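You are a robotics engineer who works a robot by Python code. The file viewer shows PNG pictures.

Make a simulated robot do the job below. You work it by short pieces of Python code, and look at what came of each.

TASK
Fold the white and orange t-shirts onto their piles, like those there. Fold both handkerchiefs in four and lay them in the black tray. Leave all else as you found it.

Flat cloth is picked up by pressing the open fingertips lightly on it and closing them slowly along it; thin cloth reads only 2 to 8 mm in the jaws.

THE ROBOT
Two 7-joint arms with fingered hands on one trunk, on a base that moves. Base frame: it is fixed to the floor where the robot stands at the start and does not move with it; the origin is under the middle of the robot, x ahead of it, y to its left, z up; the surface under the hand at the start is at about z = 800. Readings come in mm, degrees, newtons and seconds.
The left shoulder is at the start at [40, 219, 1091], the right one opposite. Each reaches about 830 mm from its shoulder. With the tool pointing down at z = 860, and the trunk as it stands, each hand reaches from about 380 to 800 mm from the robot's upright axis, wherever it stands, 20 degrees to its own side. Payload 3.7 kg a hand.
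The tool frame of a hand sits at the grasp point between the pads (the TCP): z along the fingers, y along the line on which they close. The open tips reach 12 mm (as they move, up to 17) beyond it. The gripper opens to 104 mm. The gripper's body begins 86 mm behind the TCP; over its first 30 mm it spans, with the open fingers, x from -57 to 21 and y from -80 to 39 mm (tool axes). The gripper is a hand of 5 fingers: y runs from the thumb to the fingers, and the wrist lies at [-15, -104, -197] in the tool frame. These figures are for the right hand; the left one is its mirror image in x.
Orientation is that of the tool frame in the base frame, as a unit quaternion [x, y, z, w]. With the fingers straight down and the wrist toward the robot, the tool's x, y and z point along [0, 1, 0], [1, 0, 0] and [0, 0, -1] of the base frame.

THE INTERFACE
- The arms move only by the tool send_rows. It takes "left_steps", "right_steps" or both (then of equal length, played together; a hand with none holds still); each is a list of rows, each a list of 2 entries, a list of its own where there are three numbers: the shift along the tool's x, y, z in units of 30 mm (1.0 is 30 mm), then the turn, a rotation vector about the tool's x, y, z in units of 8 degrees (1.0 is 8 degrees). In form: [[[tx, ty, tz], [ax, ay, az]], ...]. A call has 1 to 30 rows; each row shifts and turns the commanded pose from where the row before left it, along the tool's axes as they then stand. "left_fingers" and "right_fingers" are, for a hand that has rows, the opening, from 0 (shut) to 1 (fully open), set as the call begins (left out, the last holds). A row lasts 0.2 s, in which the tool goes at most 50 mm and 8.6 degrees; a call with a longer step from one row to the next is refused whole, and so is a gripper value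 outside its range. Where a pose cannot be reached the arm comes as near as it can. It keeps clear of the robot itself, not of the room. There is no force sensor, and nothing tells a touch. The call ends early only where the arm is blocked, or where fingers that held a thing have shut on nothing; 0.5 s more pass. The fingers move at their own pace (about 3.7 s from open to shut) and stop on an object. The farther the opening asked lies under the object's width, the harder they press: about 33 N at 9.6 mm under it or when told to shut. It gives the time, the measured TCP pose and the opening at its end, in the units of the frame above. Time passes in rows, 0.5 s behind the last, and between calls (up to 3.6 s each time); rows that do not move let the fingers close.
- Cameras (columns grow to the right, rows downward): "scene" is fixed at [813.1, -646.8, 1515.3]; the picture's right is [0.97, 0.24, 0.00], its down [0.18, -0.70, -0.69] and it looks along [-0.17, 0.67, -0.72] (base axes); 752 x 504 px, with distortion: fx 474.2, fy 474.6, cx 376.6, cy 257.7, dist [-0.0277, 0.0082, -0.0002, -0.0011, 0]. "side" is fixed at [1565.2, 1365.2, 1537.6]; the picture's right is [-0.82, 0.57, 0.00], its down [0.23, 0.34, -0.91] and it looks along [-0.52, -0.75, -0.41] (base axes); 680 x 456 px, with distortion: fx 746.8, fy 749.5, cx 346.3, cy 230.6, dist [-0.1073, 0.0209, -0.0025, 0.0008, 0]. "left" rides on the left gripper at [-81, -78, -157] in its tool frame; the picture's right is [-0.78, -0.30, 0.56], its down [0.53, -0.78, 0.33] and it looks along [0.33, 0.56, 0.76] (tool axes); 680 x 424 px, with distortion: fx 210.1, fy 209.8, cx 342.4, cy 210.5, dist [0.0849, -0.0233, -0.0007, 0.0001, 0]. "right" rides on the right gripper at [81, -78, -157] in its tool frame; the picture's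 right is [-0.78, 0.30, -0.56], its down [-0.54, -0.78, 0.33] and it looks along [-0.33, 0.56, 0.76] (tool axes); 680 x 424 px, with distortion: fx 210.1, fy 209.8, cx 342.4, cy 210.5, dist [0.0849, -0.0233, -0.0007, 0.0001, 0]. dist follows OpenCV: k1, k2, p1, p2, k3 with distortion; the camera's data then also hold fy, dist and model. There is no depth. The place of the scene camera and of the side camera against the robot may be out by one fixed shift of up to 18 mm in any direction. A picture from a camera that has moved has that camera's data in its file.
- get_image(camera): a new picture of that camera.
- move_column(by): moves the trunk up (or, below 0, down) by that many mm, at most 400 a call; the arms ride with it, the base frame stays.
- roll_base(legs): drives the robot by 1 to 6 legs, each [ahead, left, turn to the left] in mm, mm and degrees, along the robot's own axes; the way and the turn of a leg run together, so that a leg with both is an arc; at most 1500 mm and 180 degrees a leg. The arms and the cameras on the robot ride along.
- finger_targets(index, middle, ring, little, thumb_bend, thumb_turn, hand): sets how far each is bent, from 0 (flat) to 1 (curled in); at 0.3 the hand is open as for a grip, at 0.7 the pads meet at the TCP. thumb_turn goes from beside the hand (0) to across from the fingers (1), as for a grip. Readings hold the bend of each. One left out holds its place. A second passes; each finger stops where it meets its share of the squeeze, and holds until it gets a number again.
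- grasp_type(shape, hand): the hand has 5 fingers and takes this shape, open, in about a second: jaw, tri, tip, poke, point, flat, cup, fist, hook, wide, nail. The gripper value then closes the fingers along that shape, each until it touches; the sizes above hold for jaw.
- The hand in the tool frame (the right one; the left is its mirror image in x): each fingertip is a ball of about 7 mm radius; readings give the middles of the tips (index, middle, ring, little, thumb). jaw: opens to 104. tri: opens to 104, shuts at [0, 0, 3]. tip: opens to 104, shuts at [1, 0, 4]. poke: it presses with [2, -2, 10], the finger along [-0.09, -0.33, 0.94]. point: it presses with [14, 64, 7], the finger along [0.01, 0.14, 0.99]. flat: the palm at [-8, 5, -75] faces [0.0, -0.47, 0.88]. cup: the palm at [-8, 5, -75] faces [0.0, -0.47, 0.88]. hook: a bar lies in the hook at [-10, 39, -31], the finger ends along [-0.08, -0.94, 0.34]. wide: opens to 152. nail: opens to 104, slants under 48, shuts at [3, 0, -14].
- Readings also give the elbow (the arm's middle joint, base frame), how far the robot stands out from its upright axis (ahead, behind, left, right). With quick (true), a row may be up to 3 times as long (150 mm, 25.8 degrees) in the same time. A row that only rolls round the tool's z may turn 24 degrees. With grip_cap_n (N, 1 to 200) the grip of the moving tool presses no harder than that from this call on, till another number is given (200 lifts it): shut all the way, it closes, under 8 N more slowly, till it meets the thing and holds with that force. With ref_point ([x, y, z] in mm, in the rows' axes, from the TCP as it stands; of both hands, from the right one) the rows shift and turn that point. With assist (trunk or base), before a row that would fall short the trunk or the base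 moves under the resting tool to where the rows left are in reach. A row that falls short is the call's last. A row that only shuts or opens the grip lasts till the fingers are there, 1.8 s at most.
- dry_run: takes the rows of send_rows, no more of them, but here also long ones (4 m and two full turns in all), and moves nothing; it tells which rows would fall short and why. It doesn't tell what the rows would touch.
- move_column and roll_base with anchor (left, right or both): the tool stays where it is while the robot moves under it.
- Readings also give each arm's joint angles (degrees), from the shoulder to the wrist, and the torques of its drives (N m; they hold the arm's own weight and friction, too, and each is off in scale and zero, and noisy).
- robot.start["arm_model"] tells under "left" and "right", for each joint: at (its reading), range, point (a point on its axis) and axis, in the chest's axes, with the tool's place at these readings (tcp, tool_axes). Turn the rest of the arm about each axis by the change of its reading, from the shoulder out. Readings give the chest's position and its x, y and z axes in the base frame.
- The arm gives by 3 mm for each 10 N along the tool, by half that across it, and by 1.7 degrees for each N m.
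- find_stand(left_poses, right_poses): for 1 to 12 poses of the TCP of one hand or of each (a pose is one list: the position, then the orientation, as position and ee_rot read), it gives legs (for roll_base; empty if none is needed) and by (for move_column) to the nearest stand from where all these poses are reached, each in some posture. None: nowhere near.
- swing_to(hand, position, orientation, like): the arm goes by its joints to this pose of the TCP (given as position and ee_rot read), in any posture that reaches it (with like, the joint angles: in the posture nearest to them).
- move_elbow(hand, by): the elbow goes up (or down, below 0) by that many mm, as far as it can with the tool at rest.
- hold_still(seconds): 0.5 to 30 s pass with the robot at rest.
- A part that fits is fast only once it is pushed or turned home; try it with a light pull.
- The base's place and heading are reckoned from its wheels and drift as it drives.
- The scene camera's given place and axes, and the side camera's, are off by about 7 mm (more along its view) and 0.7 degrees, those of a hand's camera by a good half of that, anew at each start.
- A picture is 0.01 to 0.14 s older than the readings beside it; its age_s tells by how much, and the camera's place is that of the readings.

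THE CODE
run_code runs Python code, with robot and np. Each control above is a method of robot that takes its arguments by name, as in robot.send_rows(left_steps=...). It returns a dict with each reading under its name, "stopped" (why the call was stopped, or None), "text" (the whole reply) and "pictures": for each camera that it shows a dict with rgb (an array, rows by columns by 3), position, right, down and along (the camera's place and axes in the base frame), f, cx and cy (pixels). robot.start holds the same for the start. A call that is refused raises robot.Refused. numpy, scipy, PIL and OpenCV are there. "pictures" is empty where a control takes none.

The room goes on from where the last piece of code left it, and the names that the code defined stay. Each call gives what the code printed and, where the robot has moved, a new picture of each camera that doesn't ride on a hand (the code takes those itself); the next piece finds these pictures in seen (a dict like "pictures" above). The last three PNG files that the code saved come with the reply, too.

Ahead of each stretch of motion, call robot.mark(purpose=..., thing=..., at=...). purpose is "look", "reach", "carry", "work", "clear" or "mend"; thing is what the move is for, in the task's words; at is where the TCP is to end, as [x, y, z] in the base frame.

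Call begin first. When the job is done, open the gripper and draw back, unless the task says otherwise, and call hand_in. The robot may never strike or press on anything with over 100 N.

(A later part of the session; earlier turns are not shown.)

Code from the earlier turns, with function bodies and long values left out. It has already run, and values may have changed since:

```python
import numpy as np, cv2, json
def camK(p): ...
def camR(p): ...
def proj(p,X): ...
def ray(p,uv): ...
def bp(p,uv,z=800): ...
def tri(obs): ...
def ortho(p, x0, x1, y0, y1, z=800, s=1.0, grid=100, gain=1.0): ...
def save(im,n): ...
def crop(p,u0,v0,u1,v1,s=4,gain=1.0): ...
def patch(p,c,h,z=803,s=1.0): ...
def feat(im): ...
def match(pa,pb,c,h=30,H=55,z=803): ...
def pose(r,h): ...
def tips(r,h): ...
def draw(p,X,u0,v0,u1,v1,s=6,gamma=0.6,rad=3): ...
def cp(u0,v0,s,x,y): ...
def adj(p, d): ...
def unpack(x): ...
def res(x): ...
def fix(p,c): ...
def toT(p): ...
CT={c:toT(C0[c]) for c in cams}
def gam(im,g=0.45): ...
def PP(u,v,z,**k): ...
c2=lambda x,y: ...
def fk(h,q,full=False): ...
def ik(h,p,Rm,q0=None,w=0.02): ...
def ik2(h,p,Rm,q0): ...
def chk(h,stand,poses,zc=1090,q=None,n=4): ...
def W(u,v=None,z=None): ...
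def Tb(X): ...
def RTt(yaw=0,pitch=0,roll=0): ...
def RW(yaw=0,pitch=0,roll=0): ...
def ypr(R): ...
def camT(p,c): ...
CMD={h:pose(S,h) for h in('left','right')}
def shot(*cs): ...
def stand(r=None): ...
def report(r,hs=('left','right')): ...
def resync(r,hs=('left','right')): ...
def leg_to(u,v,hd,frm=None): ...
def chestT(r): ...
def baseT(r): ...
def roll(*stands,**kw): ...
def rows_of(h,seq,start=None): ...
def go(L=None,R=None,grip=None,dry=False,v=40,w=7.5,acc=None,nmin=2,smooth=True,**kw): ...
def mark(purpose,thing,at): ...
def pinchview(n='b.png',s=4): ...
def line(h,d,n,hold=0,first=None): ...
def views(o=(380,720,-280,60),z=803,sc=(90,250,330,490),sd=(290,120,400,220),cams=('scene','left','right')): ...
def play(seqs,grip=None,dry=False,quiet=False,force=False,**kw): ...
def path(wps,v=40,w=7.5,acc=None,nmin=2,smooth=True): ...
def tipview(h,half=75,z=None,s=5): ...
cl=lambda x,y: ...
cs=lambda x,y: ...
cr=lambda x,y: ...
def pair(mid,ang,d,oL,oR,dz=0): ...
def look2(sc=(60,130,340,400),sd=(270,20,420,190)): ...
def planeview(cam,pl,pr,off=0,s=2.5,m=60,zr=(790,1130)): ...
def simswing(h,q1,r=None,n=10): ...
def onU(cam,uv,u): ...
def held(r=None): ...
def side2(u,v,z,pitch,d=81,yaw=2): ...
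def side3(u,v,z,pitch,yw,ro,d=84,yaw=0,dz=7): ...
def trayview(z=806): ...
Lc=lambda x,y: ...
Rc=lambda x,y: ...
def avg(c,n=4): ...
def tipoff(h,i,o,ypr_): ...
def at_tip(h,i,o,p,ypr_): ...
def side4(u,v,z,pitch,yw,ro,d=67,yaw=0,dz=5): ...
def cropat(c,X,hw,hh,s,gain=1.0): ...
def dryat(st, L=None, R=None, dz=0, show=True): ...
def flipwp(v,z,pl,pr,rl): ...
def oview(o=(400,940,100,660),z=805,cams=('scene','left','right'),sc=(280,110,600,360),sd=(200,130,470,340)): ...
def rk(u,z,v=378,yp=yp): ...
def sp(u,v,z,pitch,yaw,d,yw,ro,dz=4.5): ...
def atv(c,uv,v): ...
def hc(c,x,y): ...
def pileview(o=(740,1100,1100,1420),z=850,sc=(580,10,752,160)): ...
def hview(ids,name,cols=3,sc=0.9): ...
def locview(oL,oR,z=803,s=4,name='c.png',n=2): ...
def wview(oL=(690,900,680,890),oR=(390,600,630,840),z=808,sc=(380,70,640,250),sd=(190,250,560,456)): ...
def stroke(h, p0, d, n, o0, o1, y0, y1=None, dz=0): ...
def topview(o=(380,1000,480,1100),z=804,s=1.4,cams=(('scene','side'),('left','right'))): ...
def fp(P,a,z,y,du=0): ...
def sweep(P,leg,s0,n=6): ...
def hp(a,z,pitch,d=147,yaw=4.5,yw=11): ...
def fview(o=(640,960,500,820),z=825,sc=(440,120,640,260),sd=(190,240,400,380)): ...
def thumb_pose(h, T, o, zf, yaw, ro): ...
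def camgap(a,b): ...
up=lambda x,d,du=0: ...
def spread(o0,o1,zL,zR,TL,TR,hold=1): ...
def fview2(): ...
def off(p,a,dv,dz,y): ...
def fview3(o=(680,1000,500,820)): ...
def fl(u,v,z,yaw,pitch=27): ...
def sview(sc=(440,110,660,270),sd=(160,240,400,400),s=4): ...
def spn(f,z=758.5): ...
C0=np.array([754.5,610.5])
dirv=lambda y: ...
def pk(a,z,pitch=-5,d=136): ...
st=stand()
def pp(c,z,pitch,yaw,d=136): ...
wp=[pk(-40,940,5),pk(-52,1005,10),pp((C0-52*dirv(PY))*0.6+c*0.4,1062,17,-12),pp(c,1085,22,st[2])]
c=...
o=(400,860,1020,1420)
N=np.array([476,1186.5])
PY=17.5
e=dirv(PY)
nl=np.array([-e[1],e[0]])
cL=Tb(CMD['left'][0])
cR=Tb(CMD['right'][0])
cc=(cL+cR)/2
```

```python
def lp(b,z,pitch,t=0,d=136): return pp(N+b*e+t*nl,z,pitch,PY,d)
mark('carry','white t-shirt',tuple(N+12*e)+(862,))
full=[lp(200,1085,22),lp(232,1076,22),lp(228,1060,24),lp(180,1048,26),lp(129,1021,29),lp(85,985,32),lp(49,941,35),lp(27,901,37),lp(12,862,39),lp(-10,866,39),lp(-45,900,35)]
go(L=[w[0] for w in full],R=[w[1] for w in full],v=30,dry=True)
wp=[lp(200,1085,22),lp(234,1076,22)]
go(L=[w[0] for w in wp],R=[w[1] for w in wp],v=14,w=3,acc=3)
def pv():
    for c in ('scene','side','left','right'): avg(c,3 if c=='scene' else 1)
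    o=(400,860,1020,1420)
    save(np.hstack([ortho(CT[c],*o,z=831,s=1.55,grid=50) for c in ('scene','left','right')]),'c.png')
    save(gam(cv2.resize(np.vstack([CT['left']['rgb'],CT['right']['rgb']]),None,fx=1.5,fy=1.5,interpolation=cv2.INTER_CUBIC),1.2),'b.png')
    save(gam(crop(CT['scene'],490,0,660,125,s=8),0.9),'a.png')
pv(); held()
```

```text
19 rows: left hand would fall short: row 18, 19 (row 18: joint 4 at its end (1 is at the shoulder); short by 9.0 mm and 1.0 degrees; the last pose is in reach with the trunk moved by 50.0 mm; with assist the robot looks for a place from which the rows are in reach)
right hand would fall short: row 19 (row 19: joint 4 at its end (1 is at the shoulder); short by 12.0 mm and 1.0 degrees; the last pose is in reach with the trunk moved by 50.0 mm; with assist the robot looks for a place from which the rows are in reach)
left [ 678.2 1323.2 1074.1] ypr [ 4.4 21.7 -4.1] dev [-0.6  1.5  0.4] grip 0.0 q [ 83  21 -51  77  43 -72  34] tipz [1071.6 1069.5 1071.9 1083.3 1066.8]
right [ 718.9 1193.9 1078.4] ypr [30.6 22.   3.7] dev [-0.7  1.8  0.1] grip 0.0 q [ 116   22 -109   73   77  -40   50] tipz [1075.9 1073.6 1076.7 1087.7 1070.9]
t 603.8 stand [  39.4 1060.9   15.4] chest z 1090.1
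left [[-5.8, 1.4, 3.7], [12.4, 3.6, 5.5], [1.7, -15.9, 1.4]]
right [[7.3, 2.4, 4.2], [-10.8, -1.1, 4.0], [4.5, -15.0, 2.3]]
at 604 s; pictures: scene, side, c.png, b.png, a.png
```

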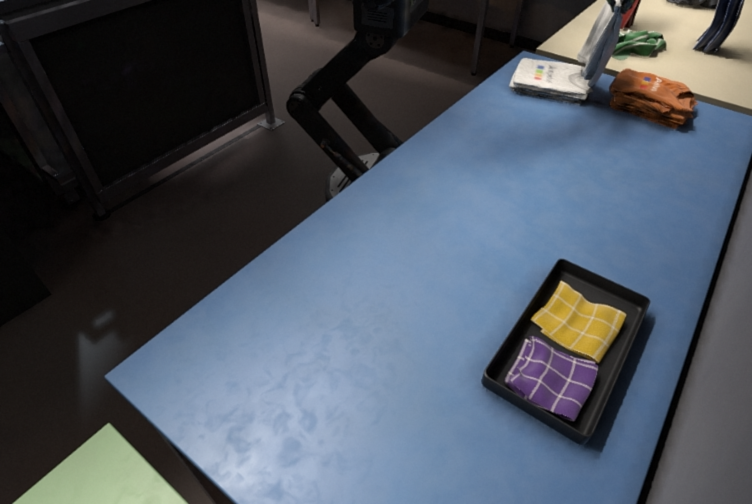

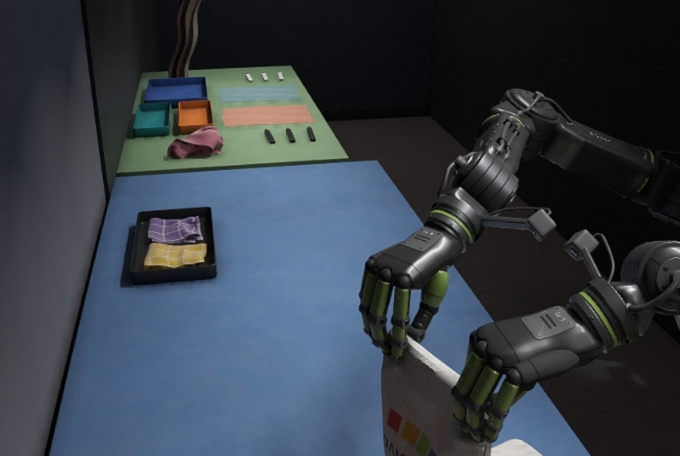

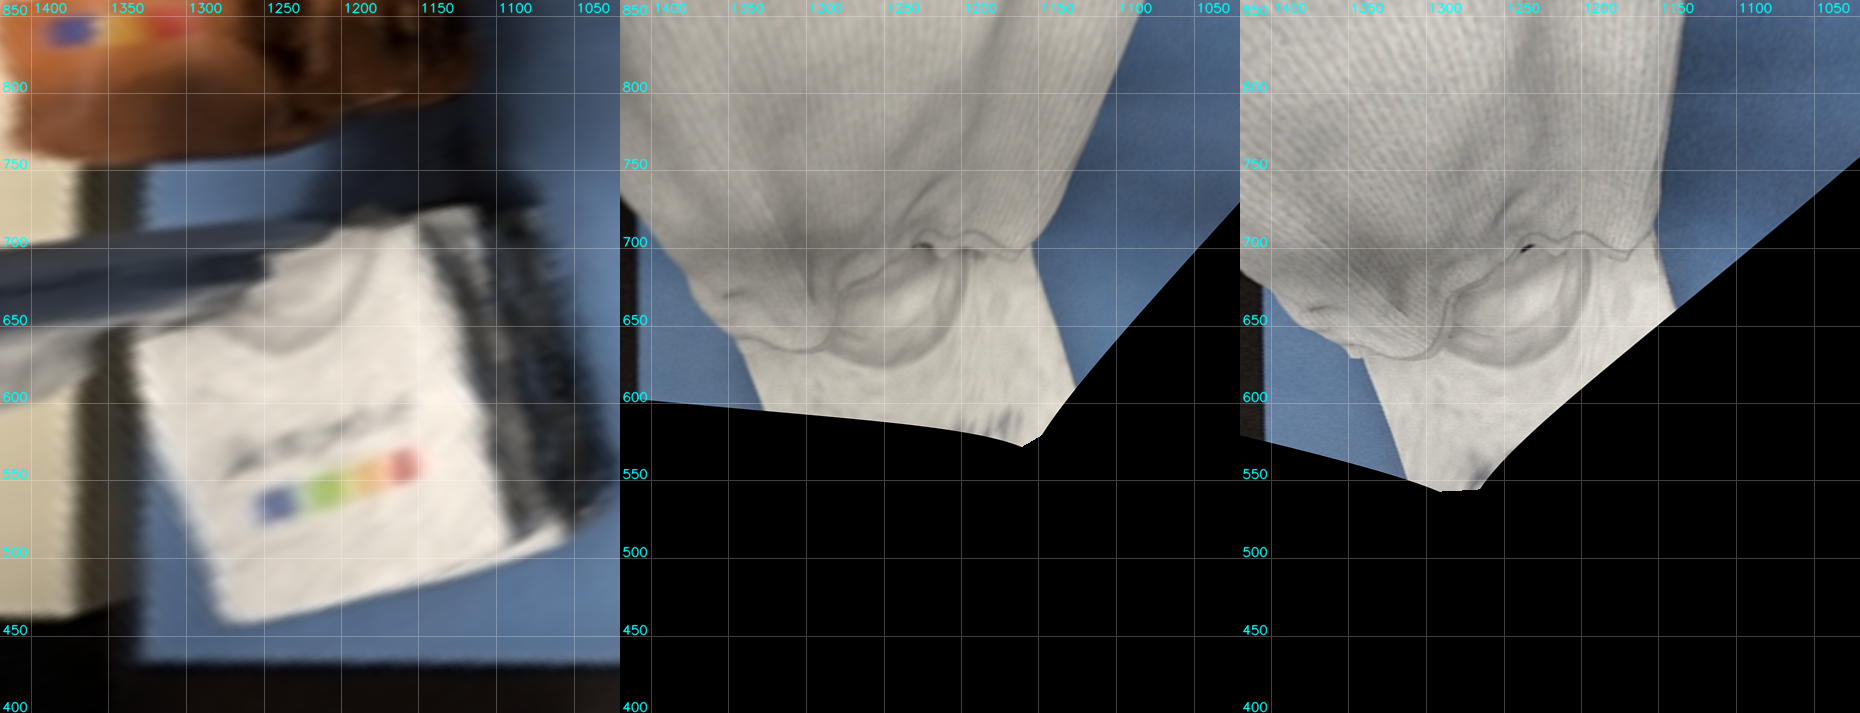

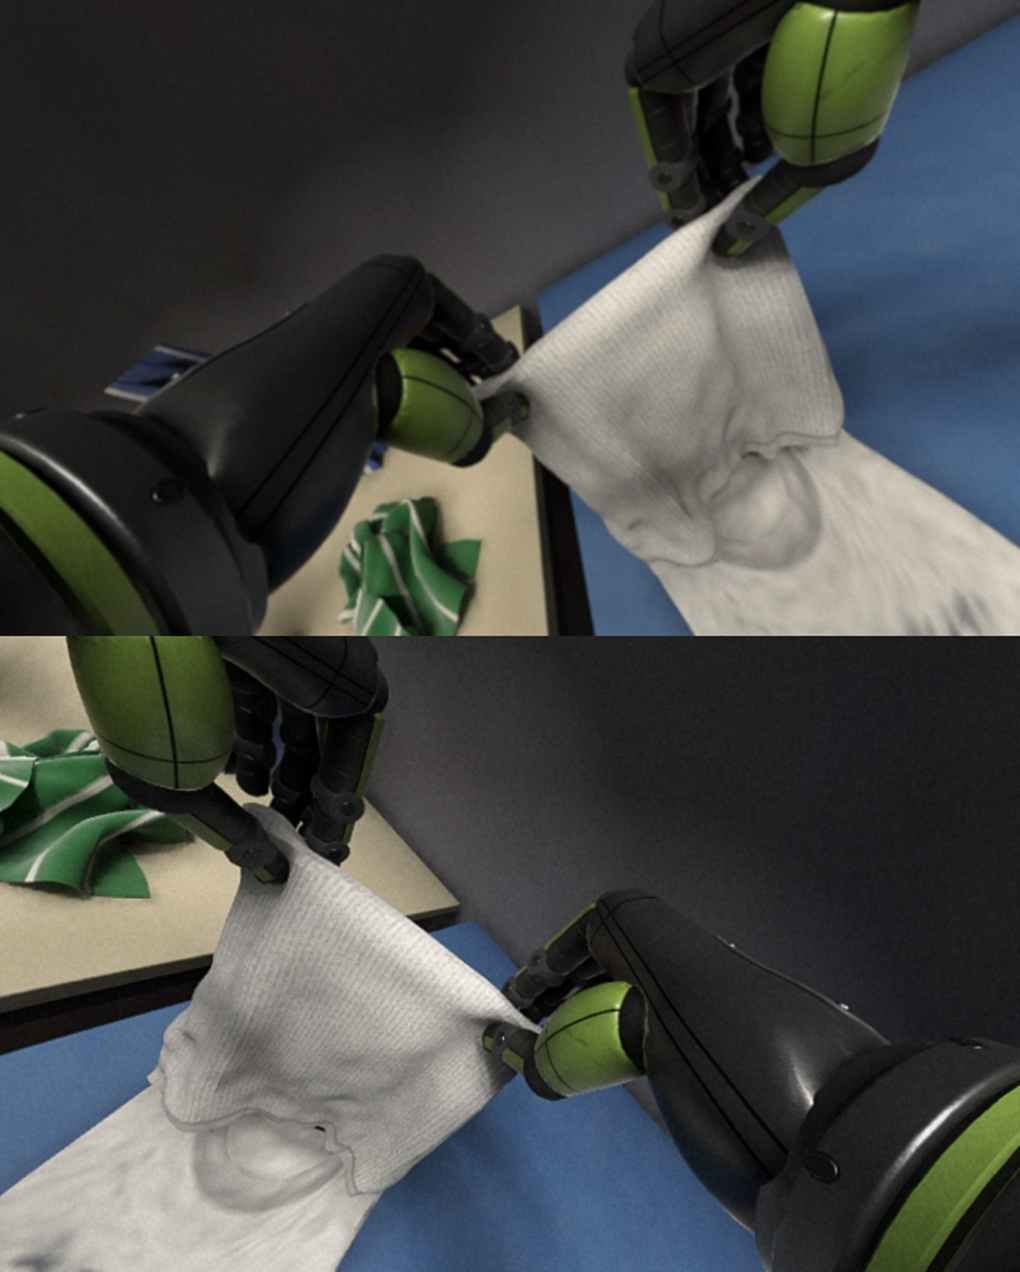

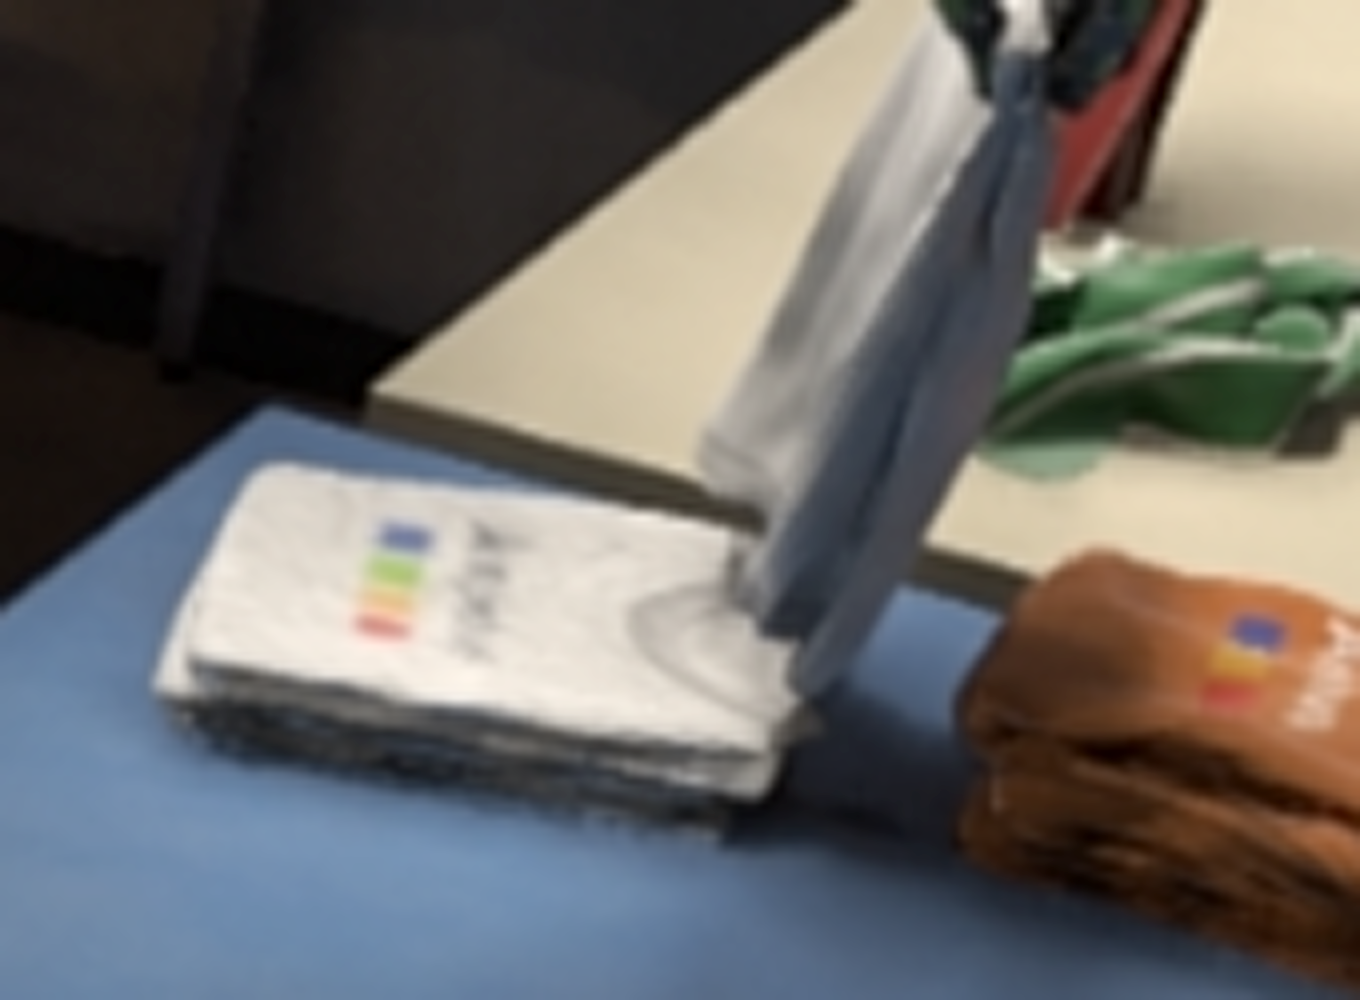

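```python
import inspect
pv()
```

```text
at 609 s; pictures: c.png, b.png, a.png
```

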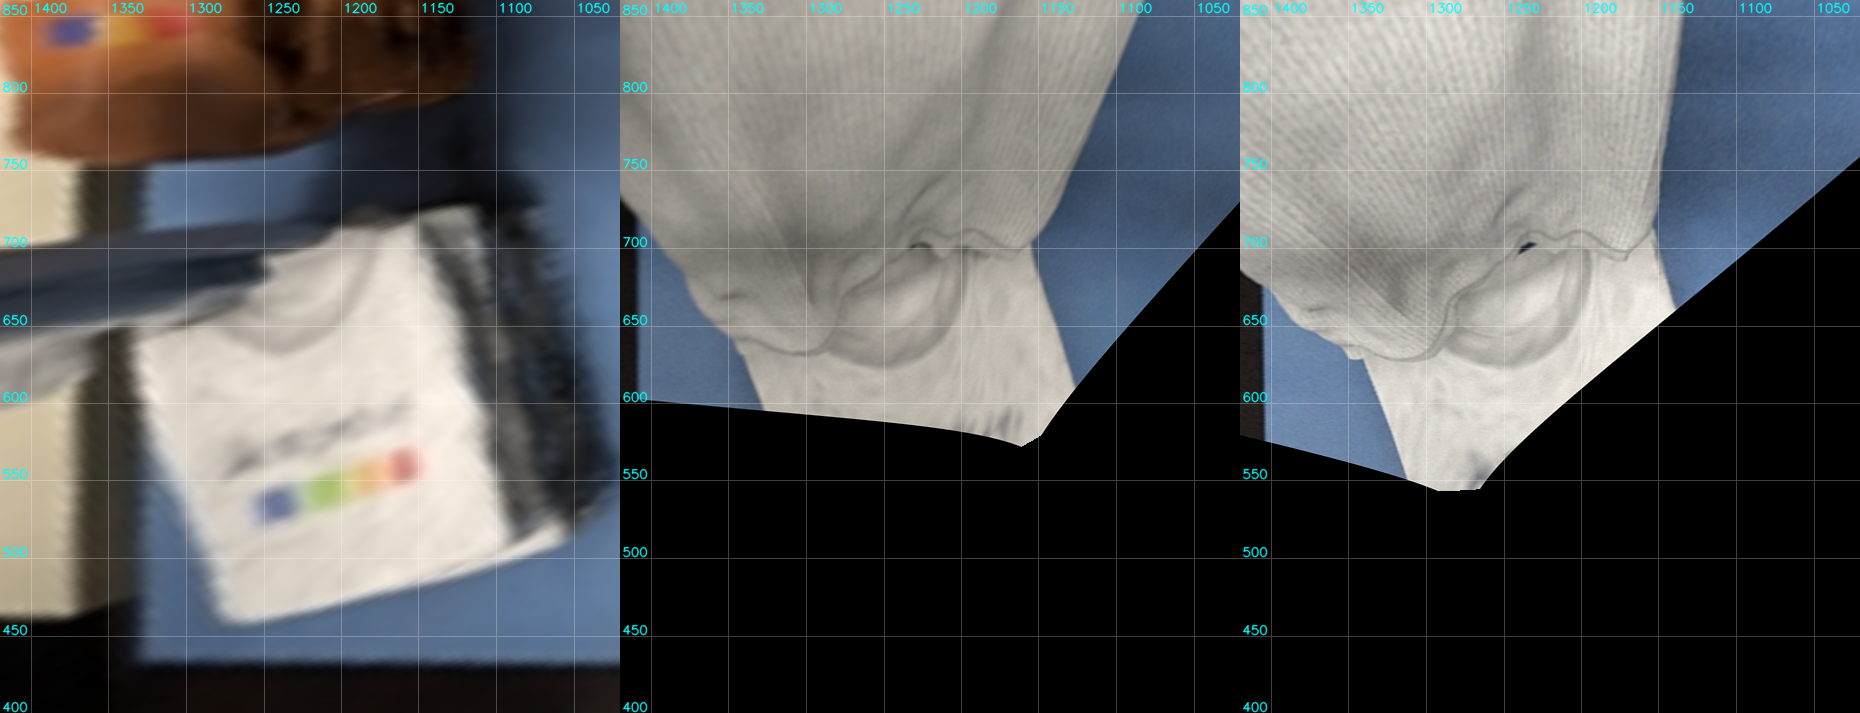

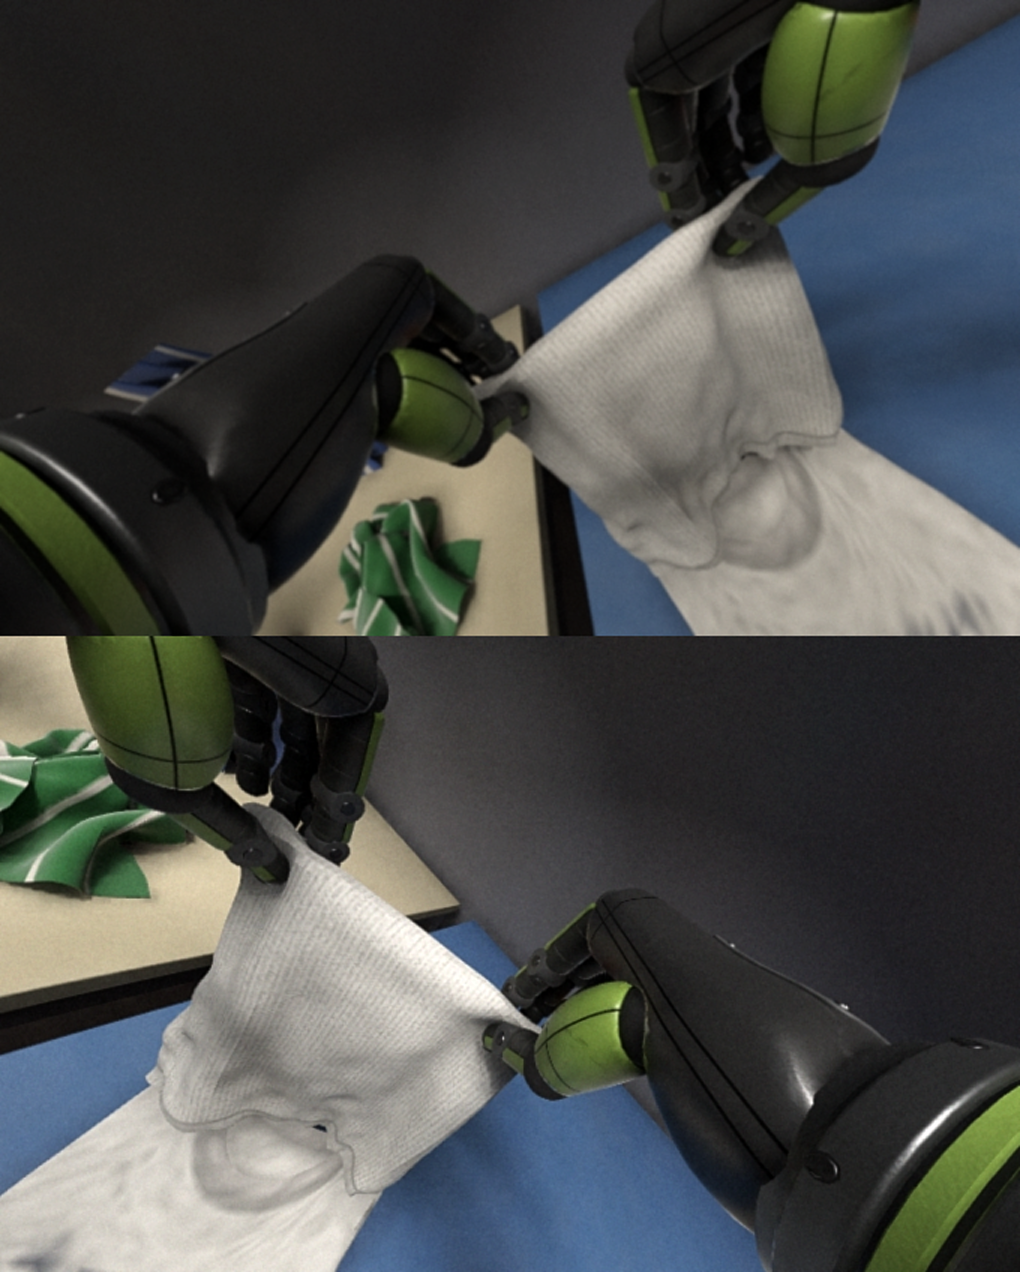

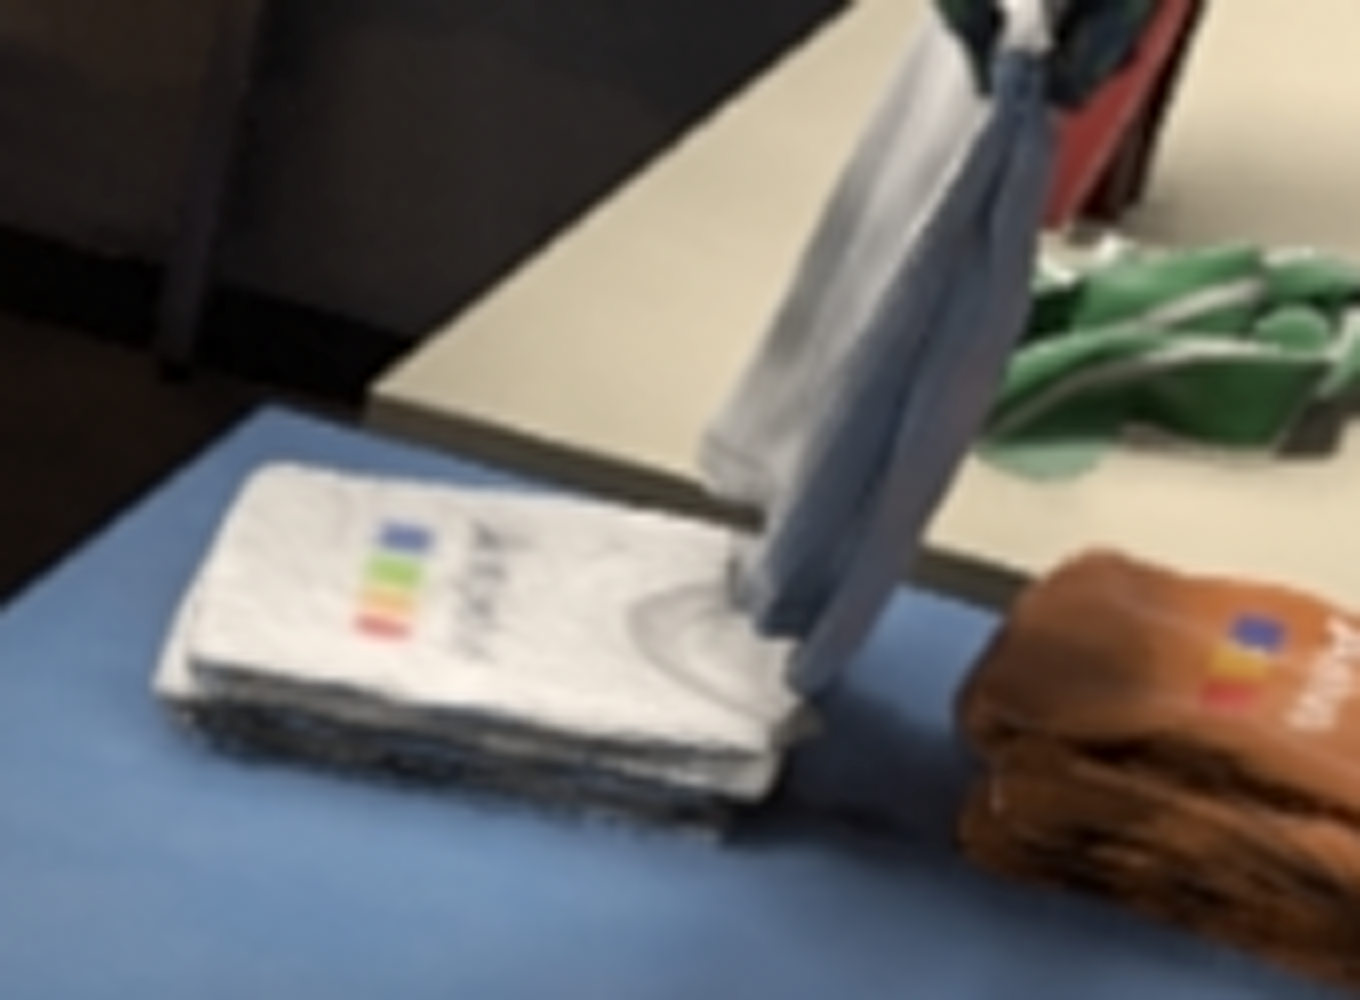

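```python
wp=[lp(228,1060,24),lp(180,1048,26),lp(129,1021,29)]
mark('carry','white t-shirt',(np.array(lp(12,862,39)[0][:3])+np.array(lp(12,862,39)[1][:3]))/2)
r=go(L=[w[0] for w in wp],R=[w[1] for w in wp],v=20)
pv()
```

```text
left [ 578.5 1291.7 1019.1] ypr [ 4.4 28.9 -3.8] dev [-0.1  1.6  0.3] grip 0.0 q [ 68  33 -53 113  29 -77  52] tipz [1016.9 1015.  1017.4 1028.2 1010.1]
right [ 618.6 1161.4 1024.6] ypr [30.6 28.8  3.8] dev [-0.9  1.   1.3] grip 0.0 q [ 115   36 -111  110   40  -49   87] tipz [1023.  1020.2 1022.8 1033.7 1016.4]
t 611.4 stand [  39.4 1060.9   15.4] chest z 1089.1
at 612 s; pictures: scene, side, c.png, b.png, a.png
```

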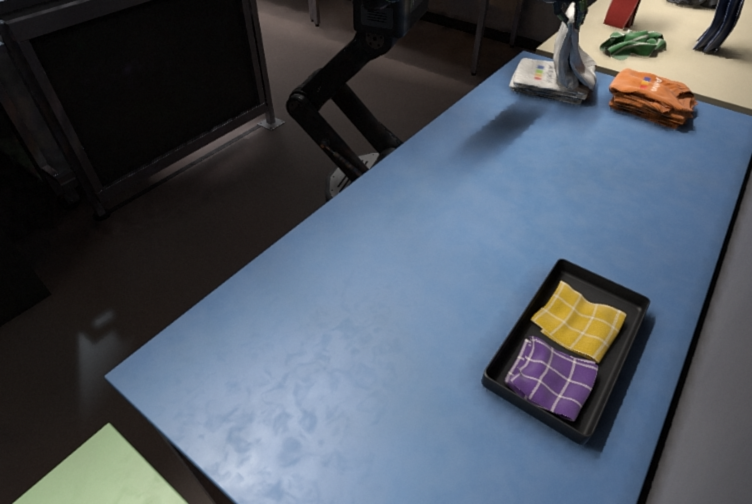

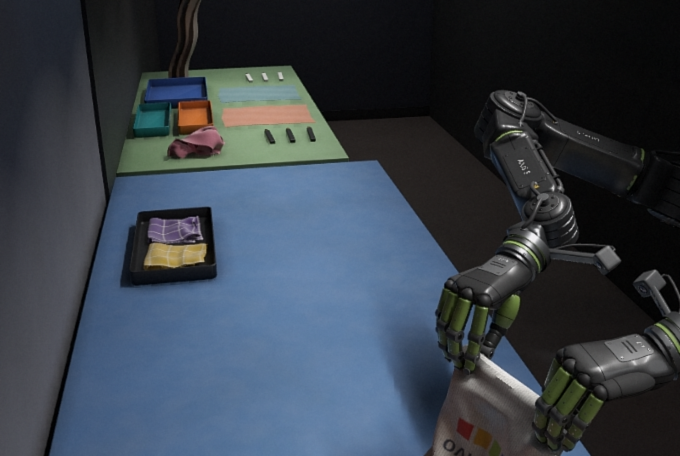

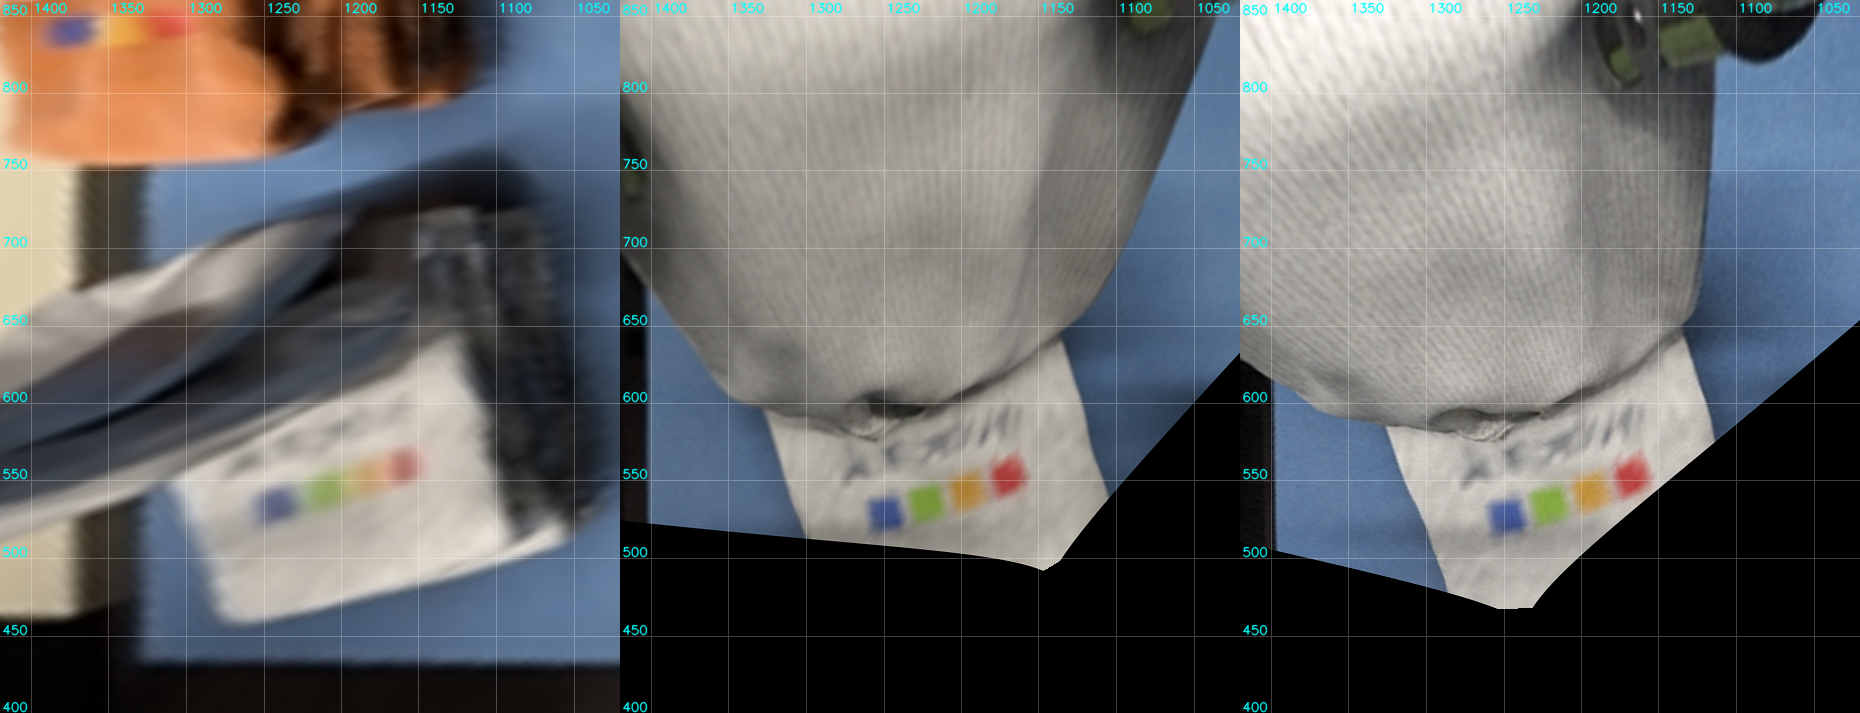

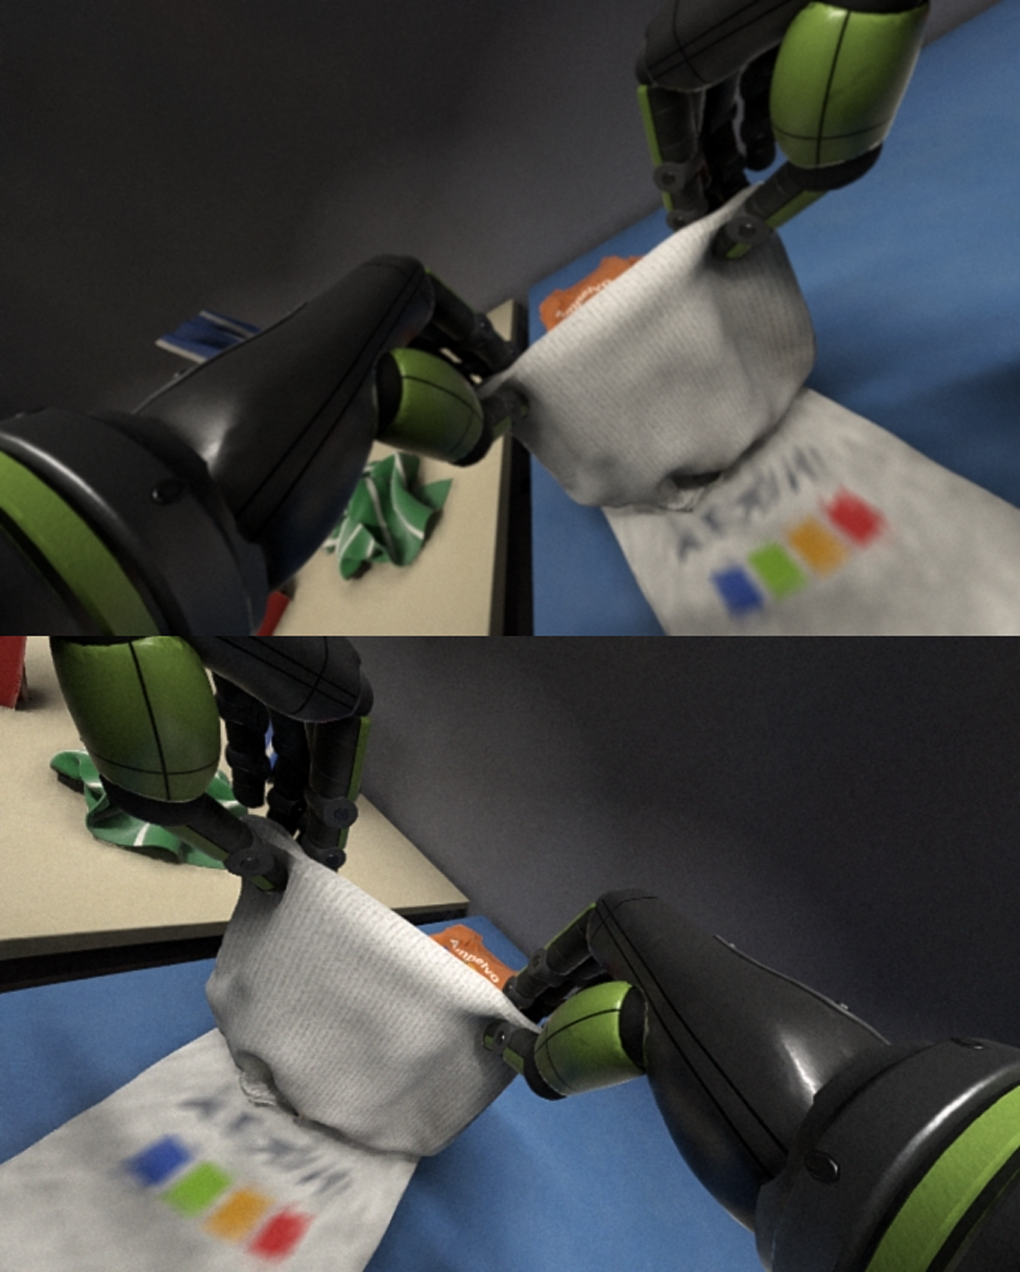

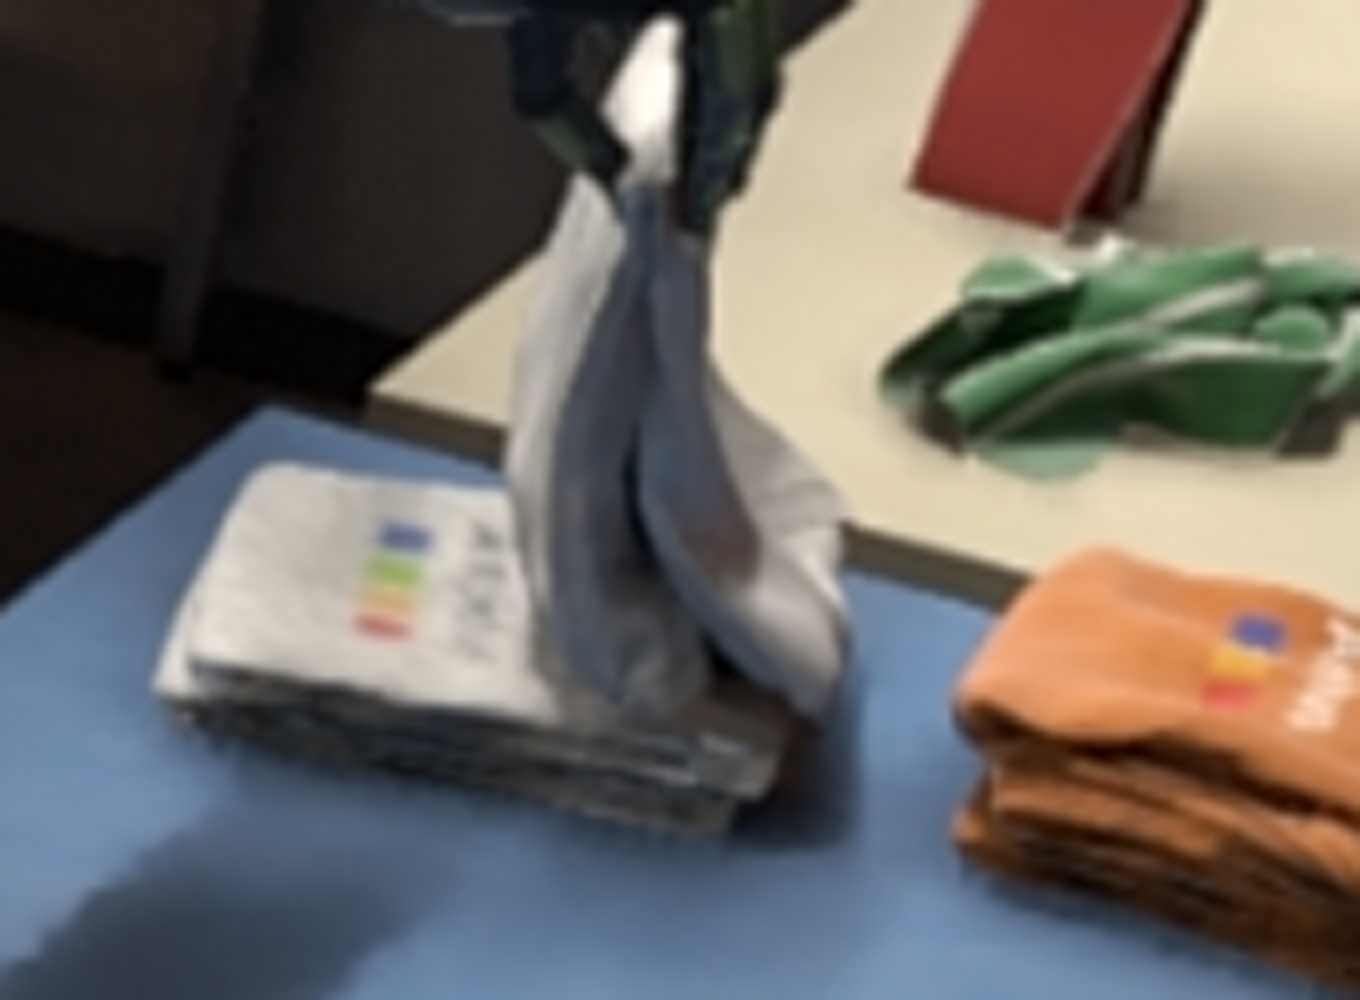

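```python
for c in ('left','right'): avg(c,3)
a=gam(crop(CT['left'],370,220,570,400,s=5),1.3)
b=gam(crop(CT['right'],110,210,310,390,s=5),1.3)
save(np.hstack([a,b]),'a.png')
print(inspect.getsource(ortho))
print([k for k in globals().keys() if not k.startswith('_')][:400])
```

```text
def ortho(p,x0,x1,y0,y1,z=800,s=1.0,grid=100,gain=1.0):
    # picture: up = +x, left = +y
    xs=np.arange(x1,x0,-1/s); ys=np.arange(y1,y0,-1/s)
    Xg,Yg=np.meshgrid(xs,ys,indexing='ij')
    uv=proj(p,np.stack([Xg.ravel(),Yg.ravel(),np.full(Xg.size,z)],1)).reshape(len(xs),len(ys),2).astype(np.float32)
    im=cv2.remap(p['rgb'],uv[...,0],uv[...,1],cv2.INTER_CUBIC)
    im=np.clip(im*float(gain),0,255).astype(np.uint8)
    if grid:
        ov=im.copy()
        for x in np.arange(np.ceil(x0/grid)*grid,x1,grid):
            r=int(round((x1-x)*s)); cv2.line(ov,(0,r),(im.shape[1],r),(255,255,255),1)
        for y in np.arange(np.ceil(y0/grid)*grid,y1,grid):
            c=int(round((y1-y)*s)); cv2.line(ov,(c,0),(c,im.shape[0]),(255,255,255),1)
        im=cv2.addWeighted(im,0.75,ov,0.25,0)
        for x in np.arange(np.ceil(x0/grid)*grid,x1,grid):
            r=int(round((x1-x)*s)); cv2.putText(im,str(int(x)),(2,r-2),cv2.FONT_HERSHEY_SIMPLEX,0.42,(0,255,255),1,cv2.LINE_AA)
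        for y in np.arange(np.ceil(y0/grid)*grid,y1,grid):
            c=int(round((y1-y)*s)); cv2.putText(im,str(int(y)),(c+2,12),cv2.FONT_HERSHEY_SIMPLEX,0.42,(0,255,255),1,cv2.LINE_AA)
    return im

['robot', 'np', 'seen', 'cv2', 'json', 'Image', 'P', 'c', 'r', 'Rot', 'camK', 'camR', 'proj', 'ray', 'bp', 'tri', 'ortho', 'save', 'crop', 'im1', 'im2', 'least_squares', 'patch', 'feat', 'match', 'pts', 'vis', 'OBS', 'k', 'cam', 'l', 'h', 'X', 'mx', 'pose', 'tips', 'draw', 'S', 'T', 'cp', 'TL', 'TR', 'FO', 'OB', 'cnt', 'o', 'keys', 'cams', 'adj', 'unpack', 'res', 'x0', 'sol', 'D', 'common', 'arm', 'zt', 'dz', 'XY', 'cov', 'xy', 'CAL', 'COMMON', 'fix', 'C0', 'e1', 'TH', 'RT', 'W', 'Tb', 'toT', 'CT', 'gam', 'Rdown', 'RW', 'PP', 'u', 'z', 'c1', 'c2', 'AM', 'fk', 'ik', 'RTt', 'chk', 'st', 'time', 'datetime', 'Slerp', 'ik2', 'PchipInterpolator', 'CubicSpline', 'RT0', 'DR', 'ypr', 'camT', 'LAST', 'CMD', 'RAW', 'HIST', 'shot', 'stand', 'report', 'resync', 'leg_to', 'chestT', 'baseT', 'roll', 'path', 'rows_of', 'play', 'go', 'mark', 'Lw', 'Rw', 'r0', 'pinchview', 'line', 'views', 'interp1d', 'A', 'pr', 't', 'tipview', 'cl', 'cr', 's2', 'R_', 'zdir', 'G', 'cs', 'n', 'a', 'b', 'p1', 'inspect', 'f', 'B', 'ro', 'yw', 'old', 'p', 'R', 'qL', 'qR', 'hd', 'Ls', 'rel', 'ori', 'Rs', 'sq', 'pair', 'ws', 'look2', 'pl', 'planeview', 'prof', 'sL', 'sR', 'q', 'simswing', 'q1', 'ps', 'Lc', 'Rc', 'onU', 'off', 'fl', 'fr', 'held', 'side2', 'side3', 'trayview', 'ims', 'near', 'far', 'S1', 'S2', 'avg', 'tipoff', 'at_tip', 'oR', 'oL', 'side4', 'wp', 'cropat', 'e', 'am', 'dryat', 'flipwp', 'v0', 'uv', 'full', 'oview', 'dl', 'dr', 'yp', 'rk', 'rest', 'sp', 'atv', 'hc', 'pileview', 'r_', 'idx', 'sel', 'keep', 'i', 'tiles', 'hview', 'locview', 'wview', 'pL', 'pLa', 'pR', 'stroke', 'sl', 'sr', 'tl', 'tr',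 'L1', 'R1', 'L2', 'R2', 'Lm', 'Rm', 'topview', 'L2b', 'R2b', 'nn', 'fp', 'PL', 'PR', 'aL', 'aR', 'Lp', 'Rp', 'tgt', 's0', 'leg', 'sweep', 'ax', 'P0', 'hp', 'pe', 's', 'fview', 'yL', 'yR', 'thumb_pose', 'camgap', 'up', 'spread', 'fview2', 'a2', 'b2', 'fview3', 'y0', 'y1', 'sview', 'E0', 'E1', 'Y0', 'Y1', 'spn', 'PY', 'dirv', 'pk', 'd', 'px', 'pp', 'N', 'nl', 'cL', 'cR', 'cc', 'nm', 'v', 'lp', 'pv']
at 616 s; pictures: a.png
```

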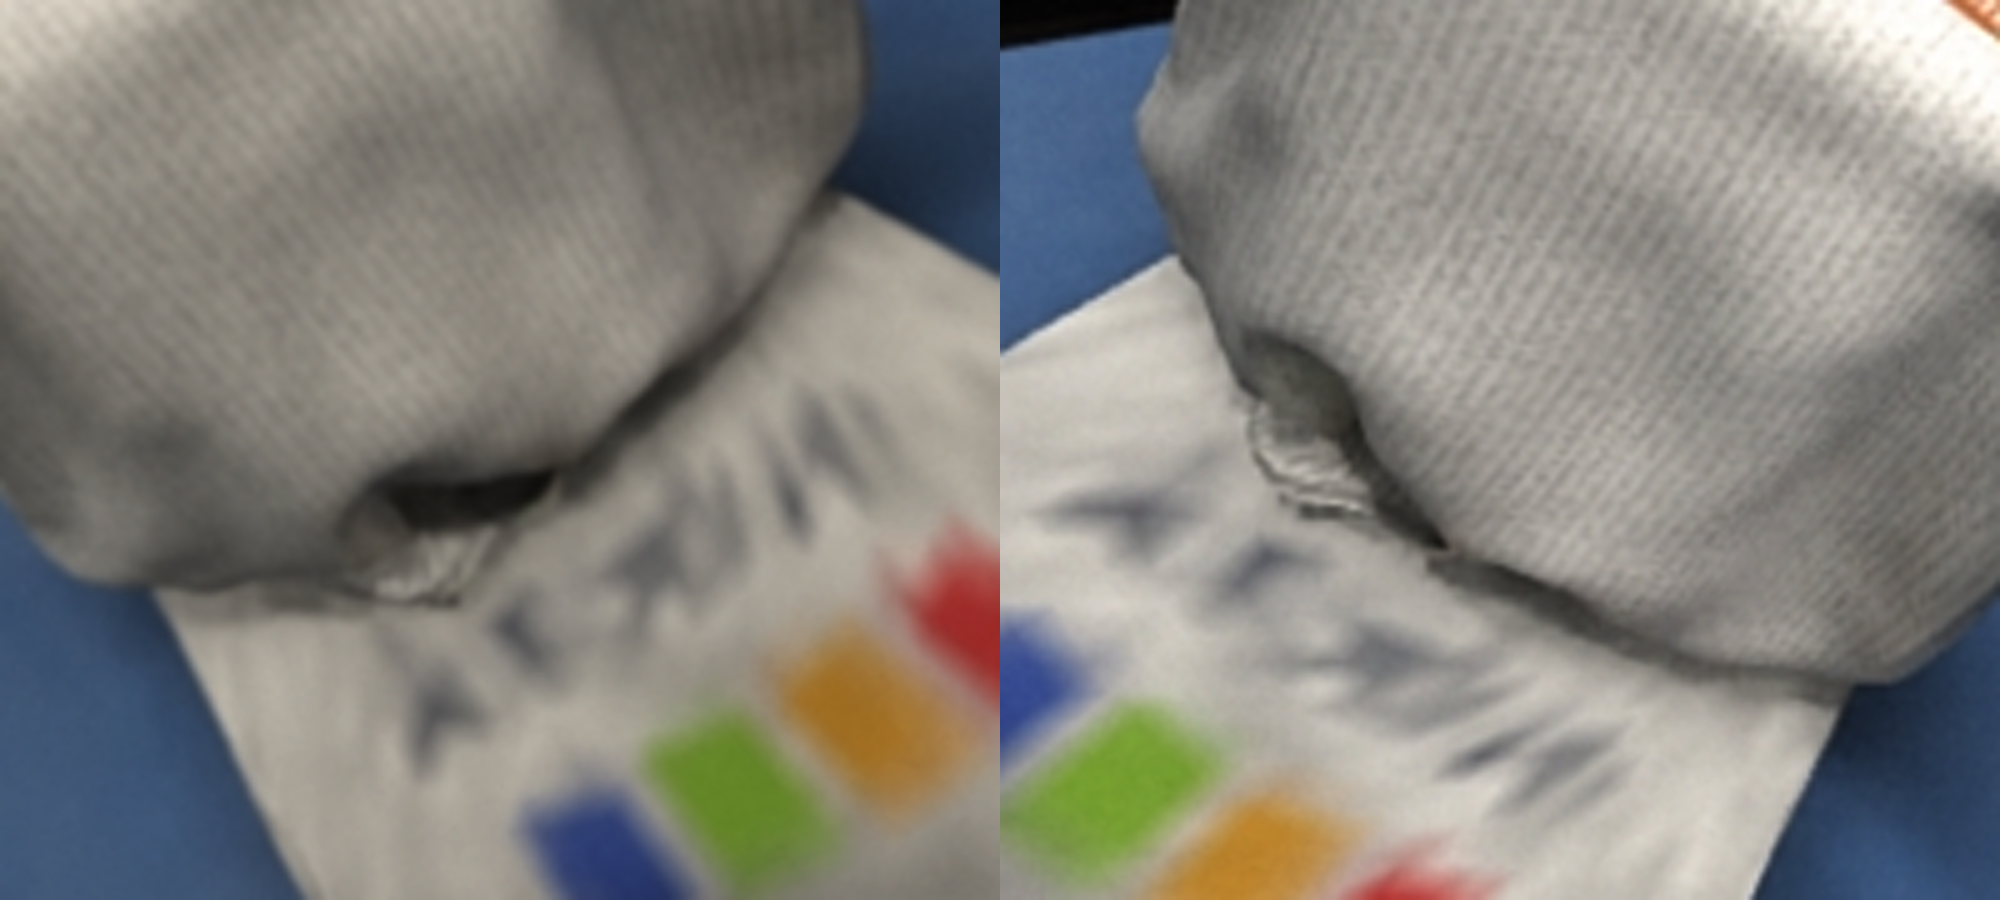

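```python
wp=[lp(178,1052,27),lp(228,1070,25),lp(252,1062,24),lp(255,1036,24)]
d=go(L=[w[0] for w in wp],R=[w[1] for w in wp],v=22,dry=True)
print(d if isinstance(d,str) else (d.get('text') if isinstance(d,dict) else d))
```

```text
10 rows: every row is in reach
every row is in reach
left fingertips at the last pose, as now bent (base frame): [[1156.0, 952.0, 1031.0], [1165.0, 968.0, 1030.0], [1167.0, 984.0, 1032.0], [1167.0, 1000.0, 1043.0], [1143.0, 965.0, 1026.0]]
right fingertips at the last pose, as now bent (base frame): [[1146.0, 830.0, 1036.0], [1147.0, 813.0, 1034.0], [1148.0, 796.0, 1037.0], [1147.0, 781.0, 1048.0], [1130.0, 826.0, 1031.0]]
at 620 s; pictures: scene, side
```

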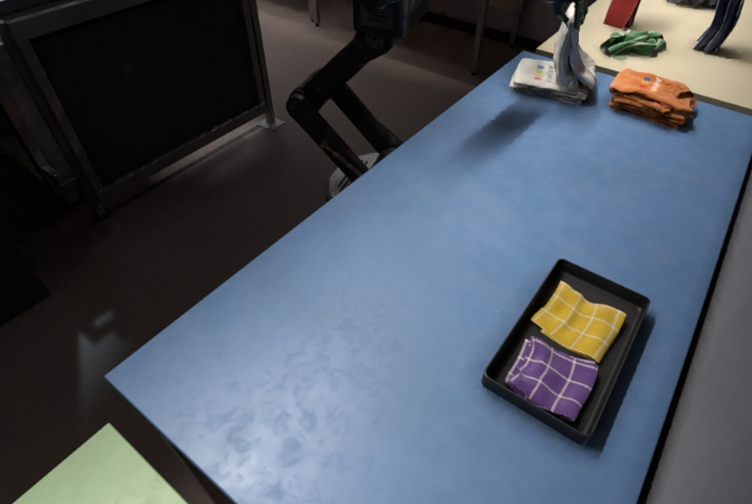

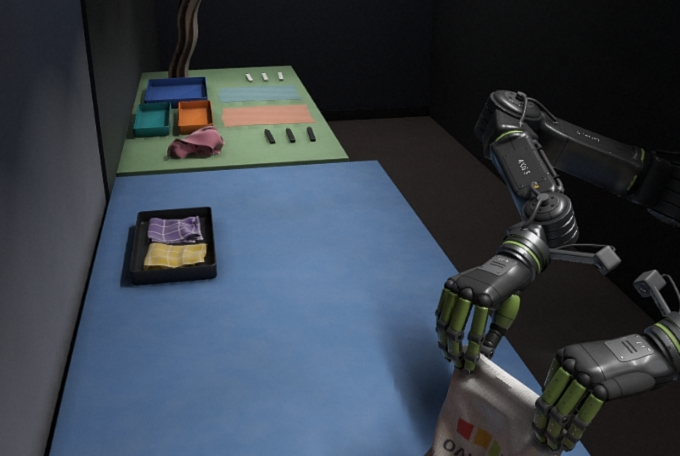

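```python
mid=lambda w:(np.array(w[0][:3])+np.array(w[1][:3]))/2
wp=[lp(176,1056,27),lp(226,1074,25),lp(252,1066,24),lp(255,1038,24)]
mark('mend','white t-shirt',mid(wp[-1]))
r=go(L=[w[0] for w in wp],R=[w[1] for w in wp],v=20)
pv()
```

```text
left [ 699.  1329.2 1036.1] ypr [ 4.5 23.9 -4.3] dev [0.2 1.1 0.3] grip 0.0 q [ 79  21 -53  75  40 -64  35] tipz [1033.7 1031.3 1033.9 1045.1 1028.3]
right [ 739.3 1200.1 1040.7] ypr [30.7 24.   3.8] dev [-0.4  1.7  0.5] grip 0.0 q [ 113   21 -113   71   72  -33   55] tipz [1038.7 1036.1 1038.9 1050.  1033.5]
t 622.9 stand [  39.4 1060.9   15.4] chest z 1089.9
at 624 s; pictures: scene, side, c.png, b.png, a.png
```

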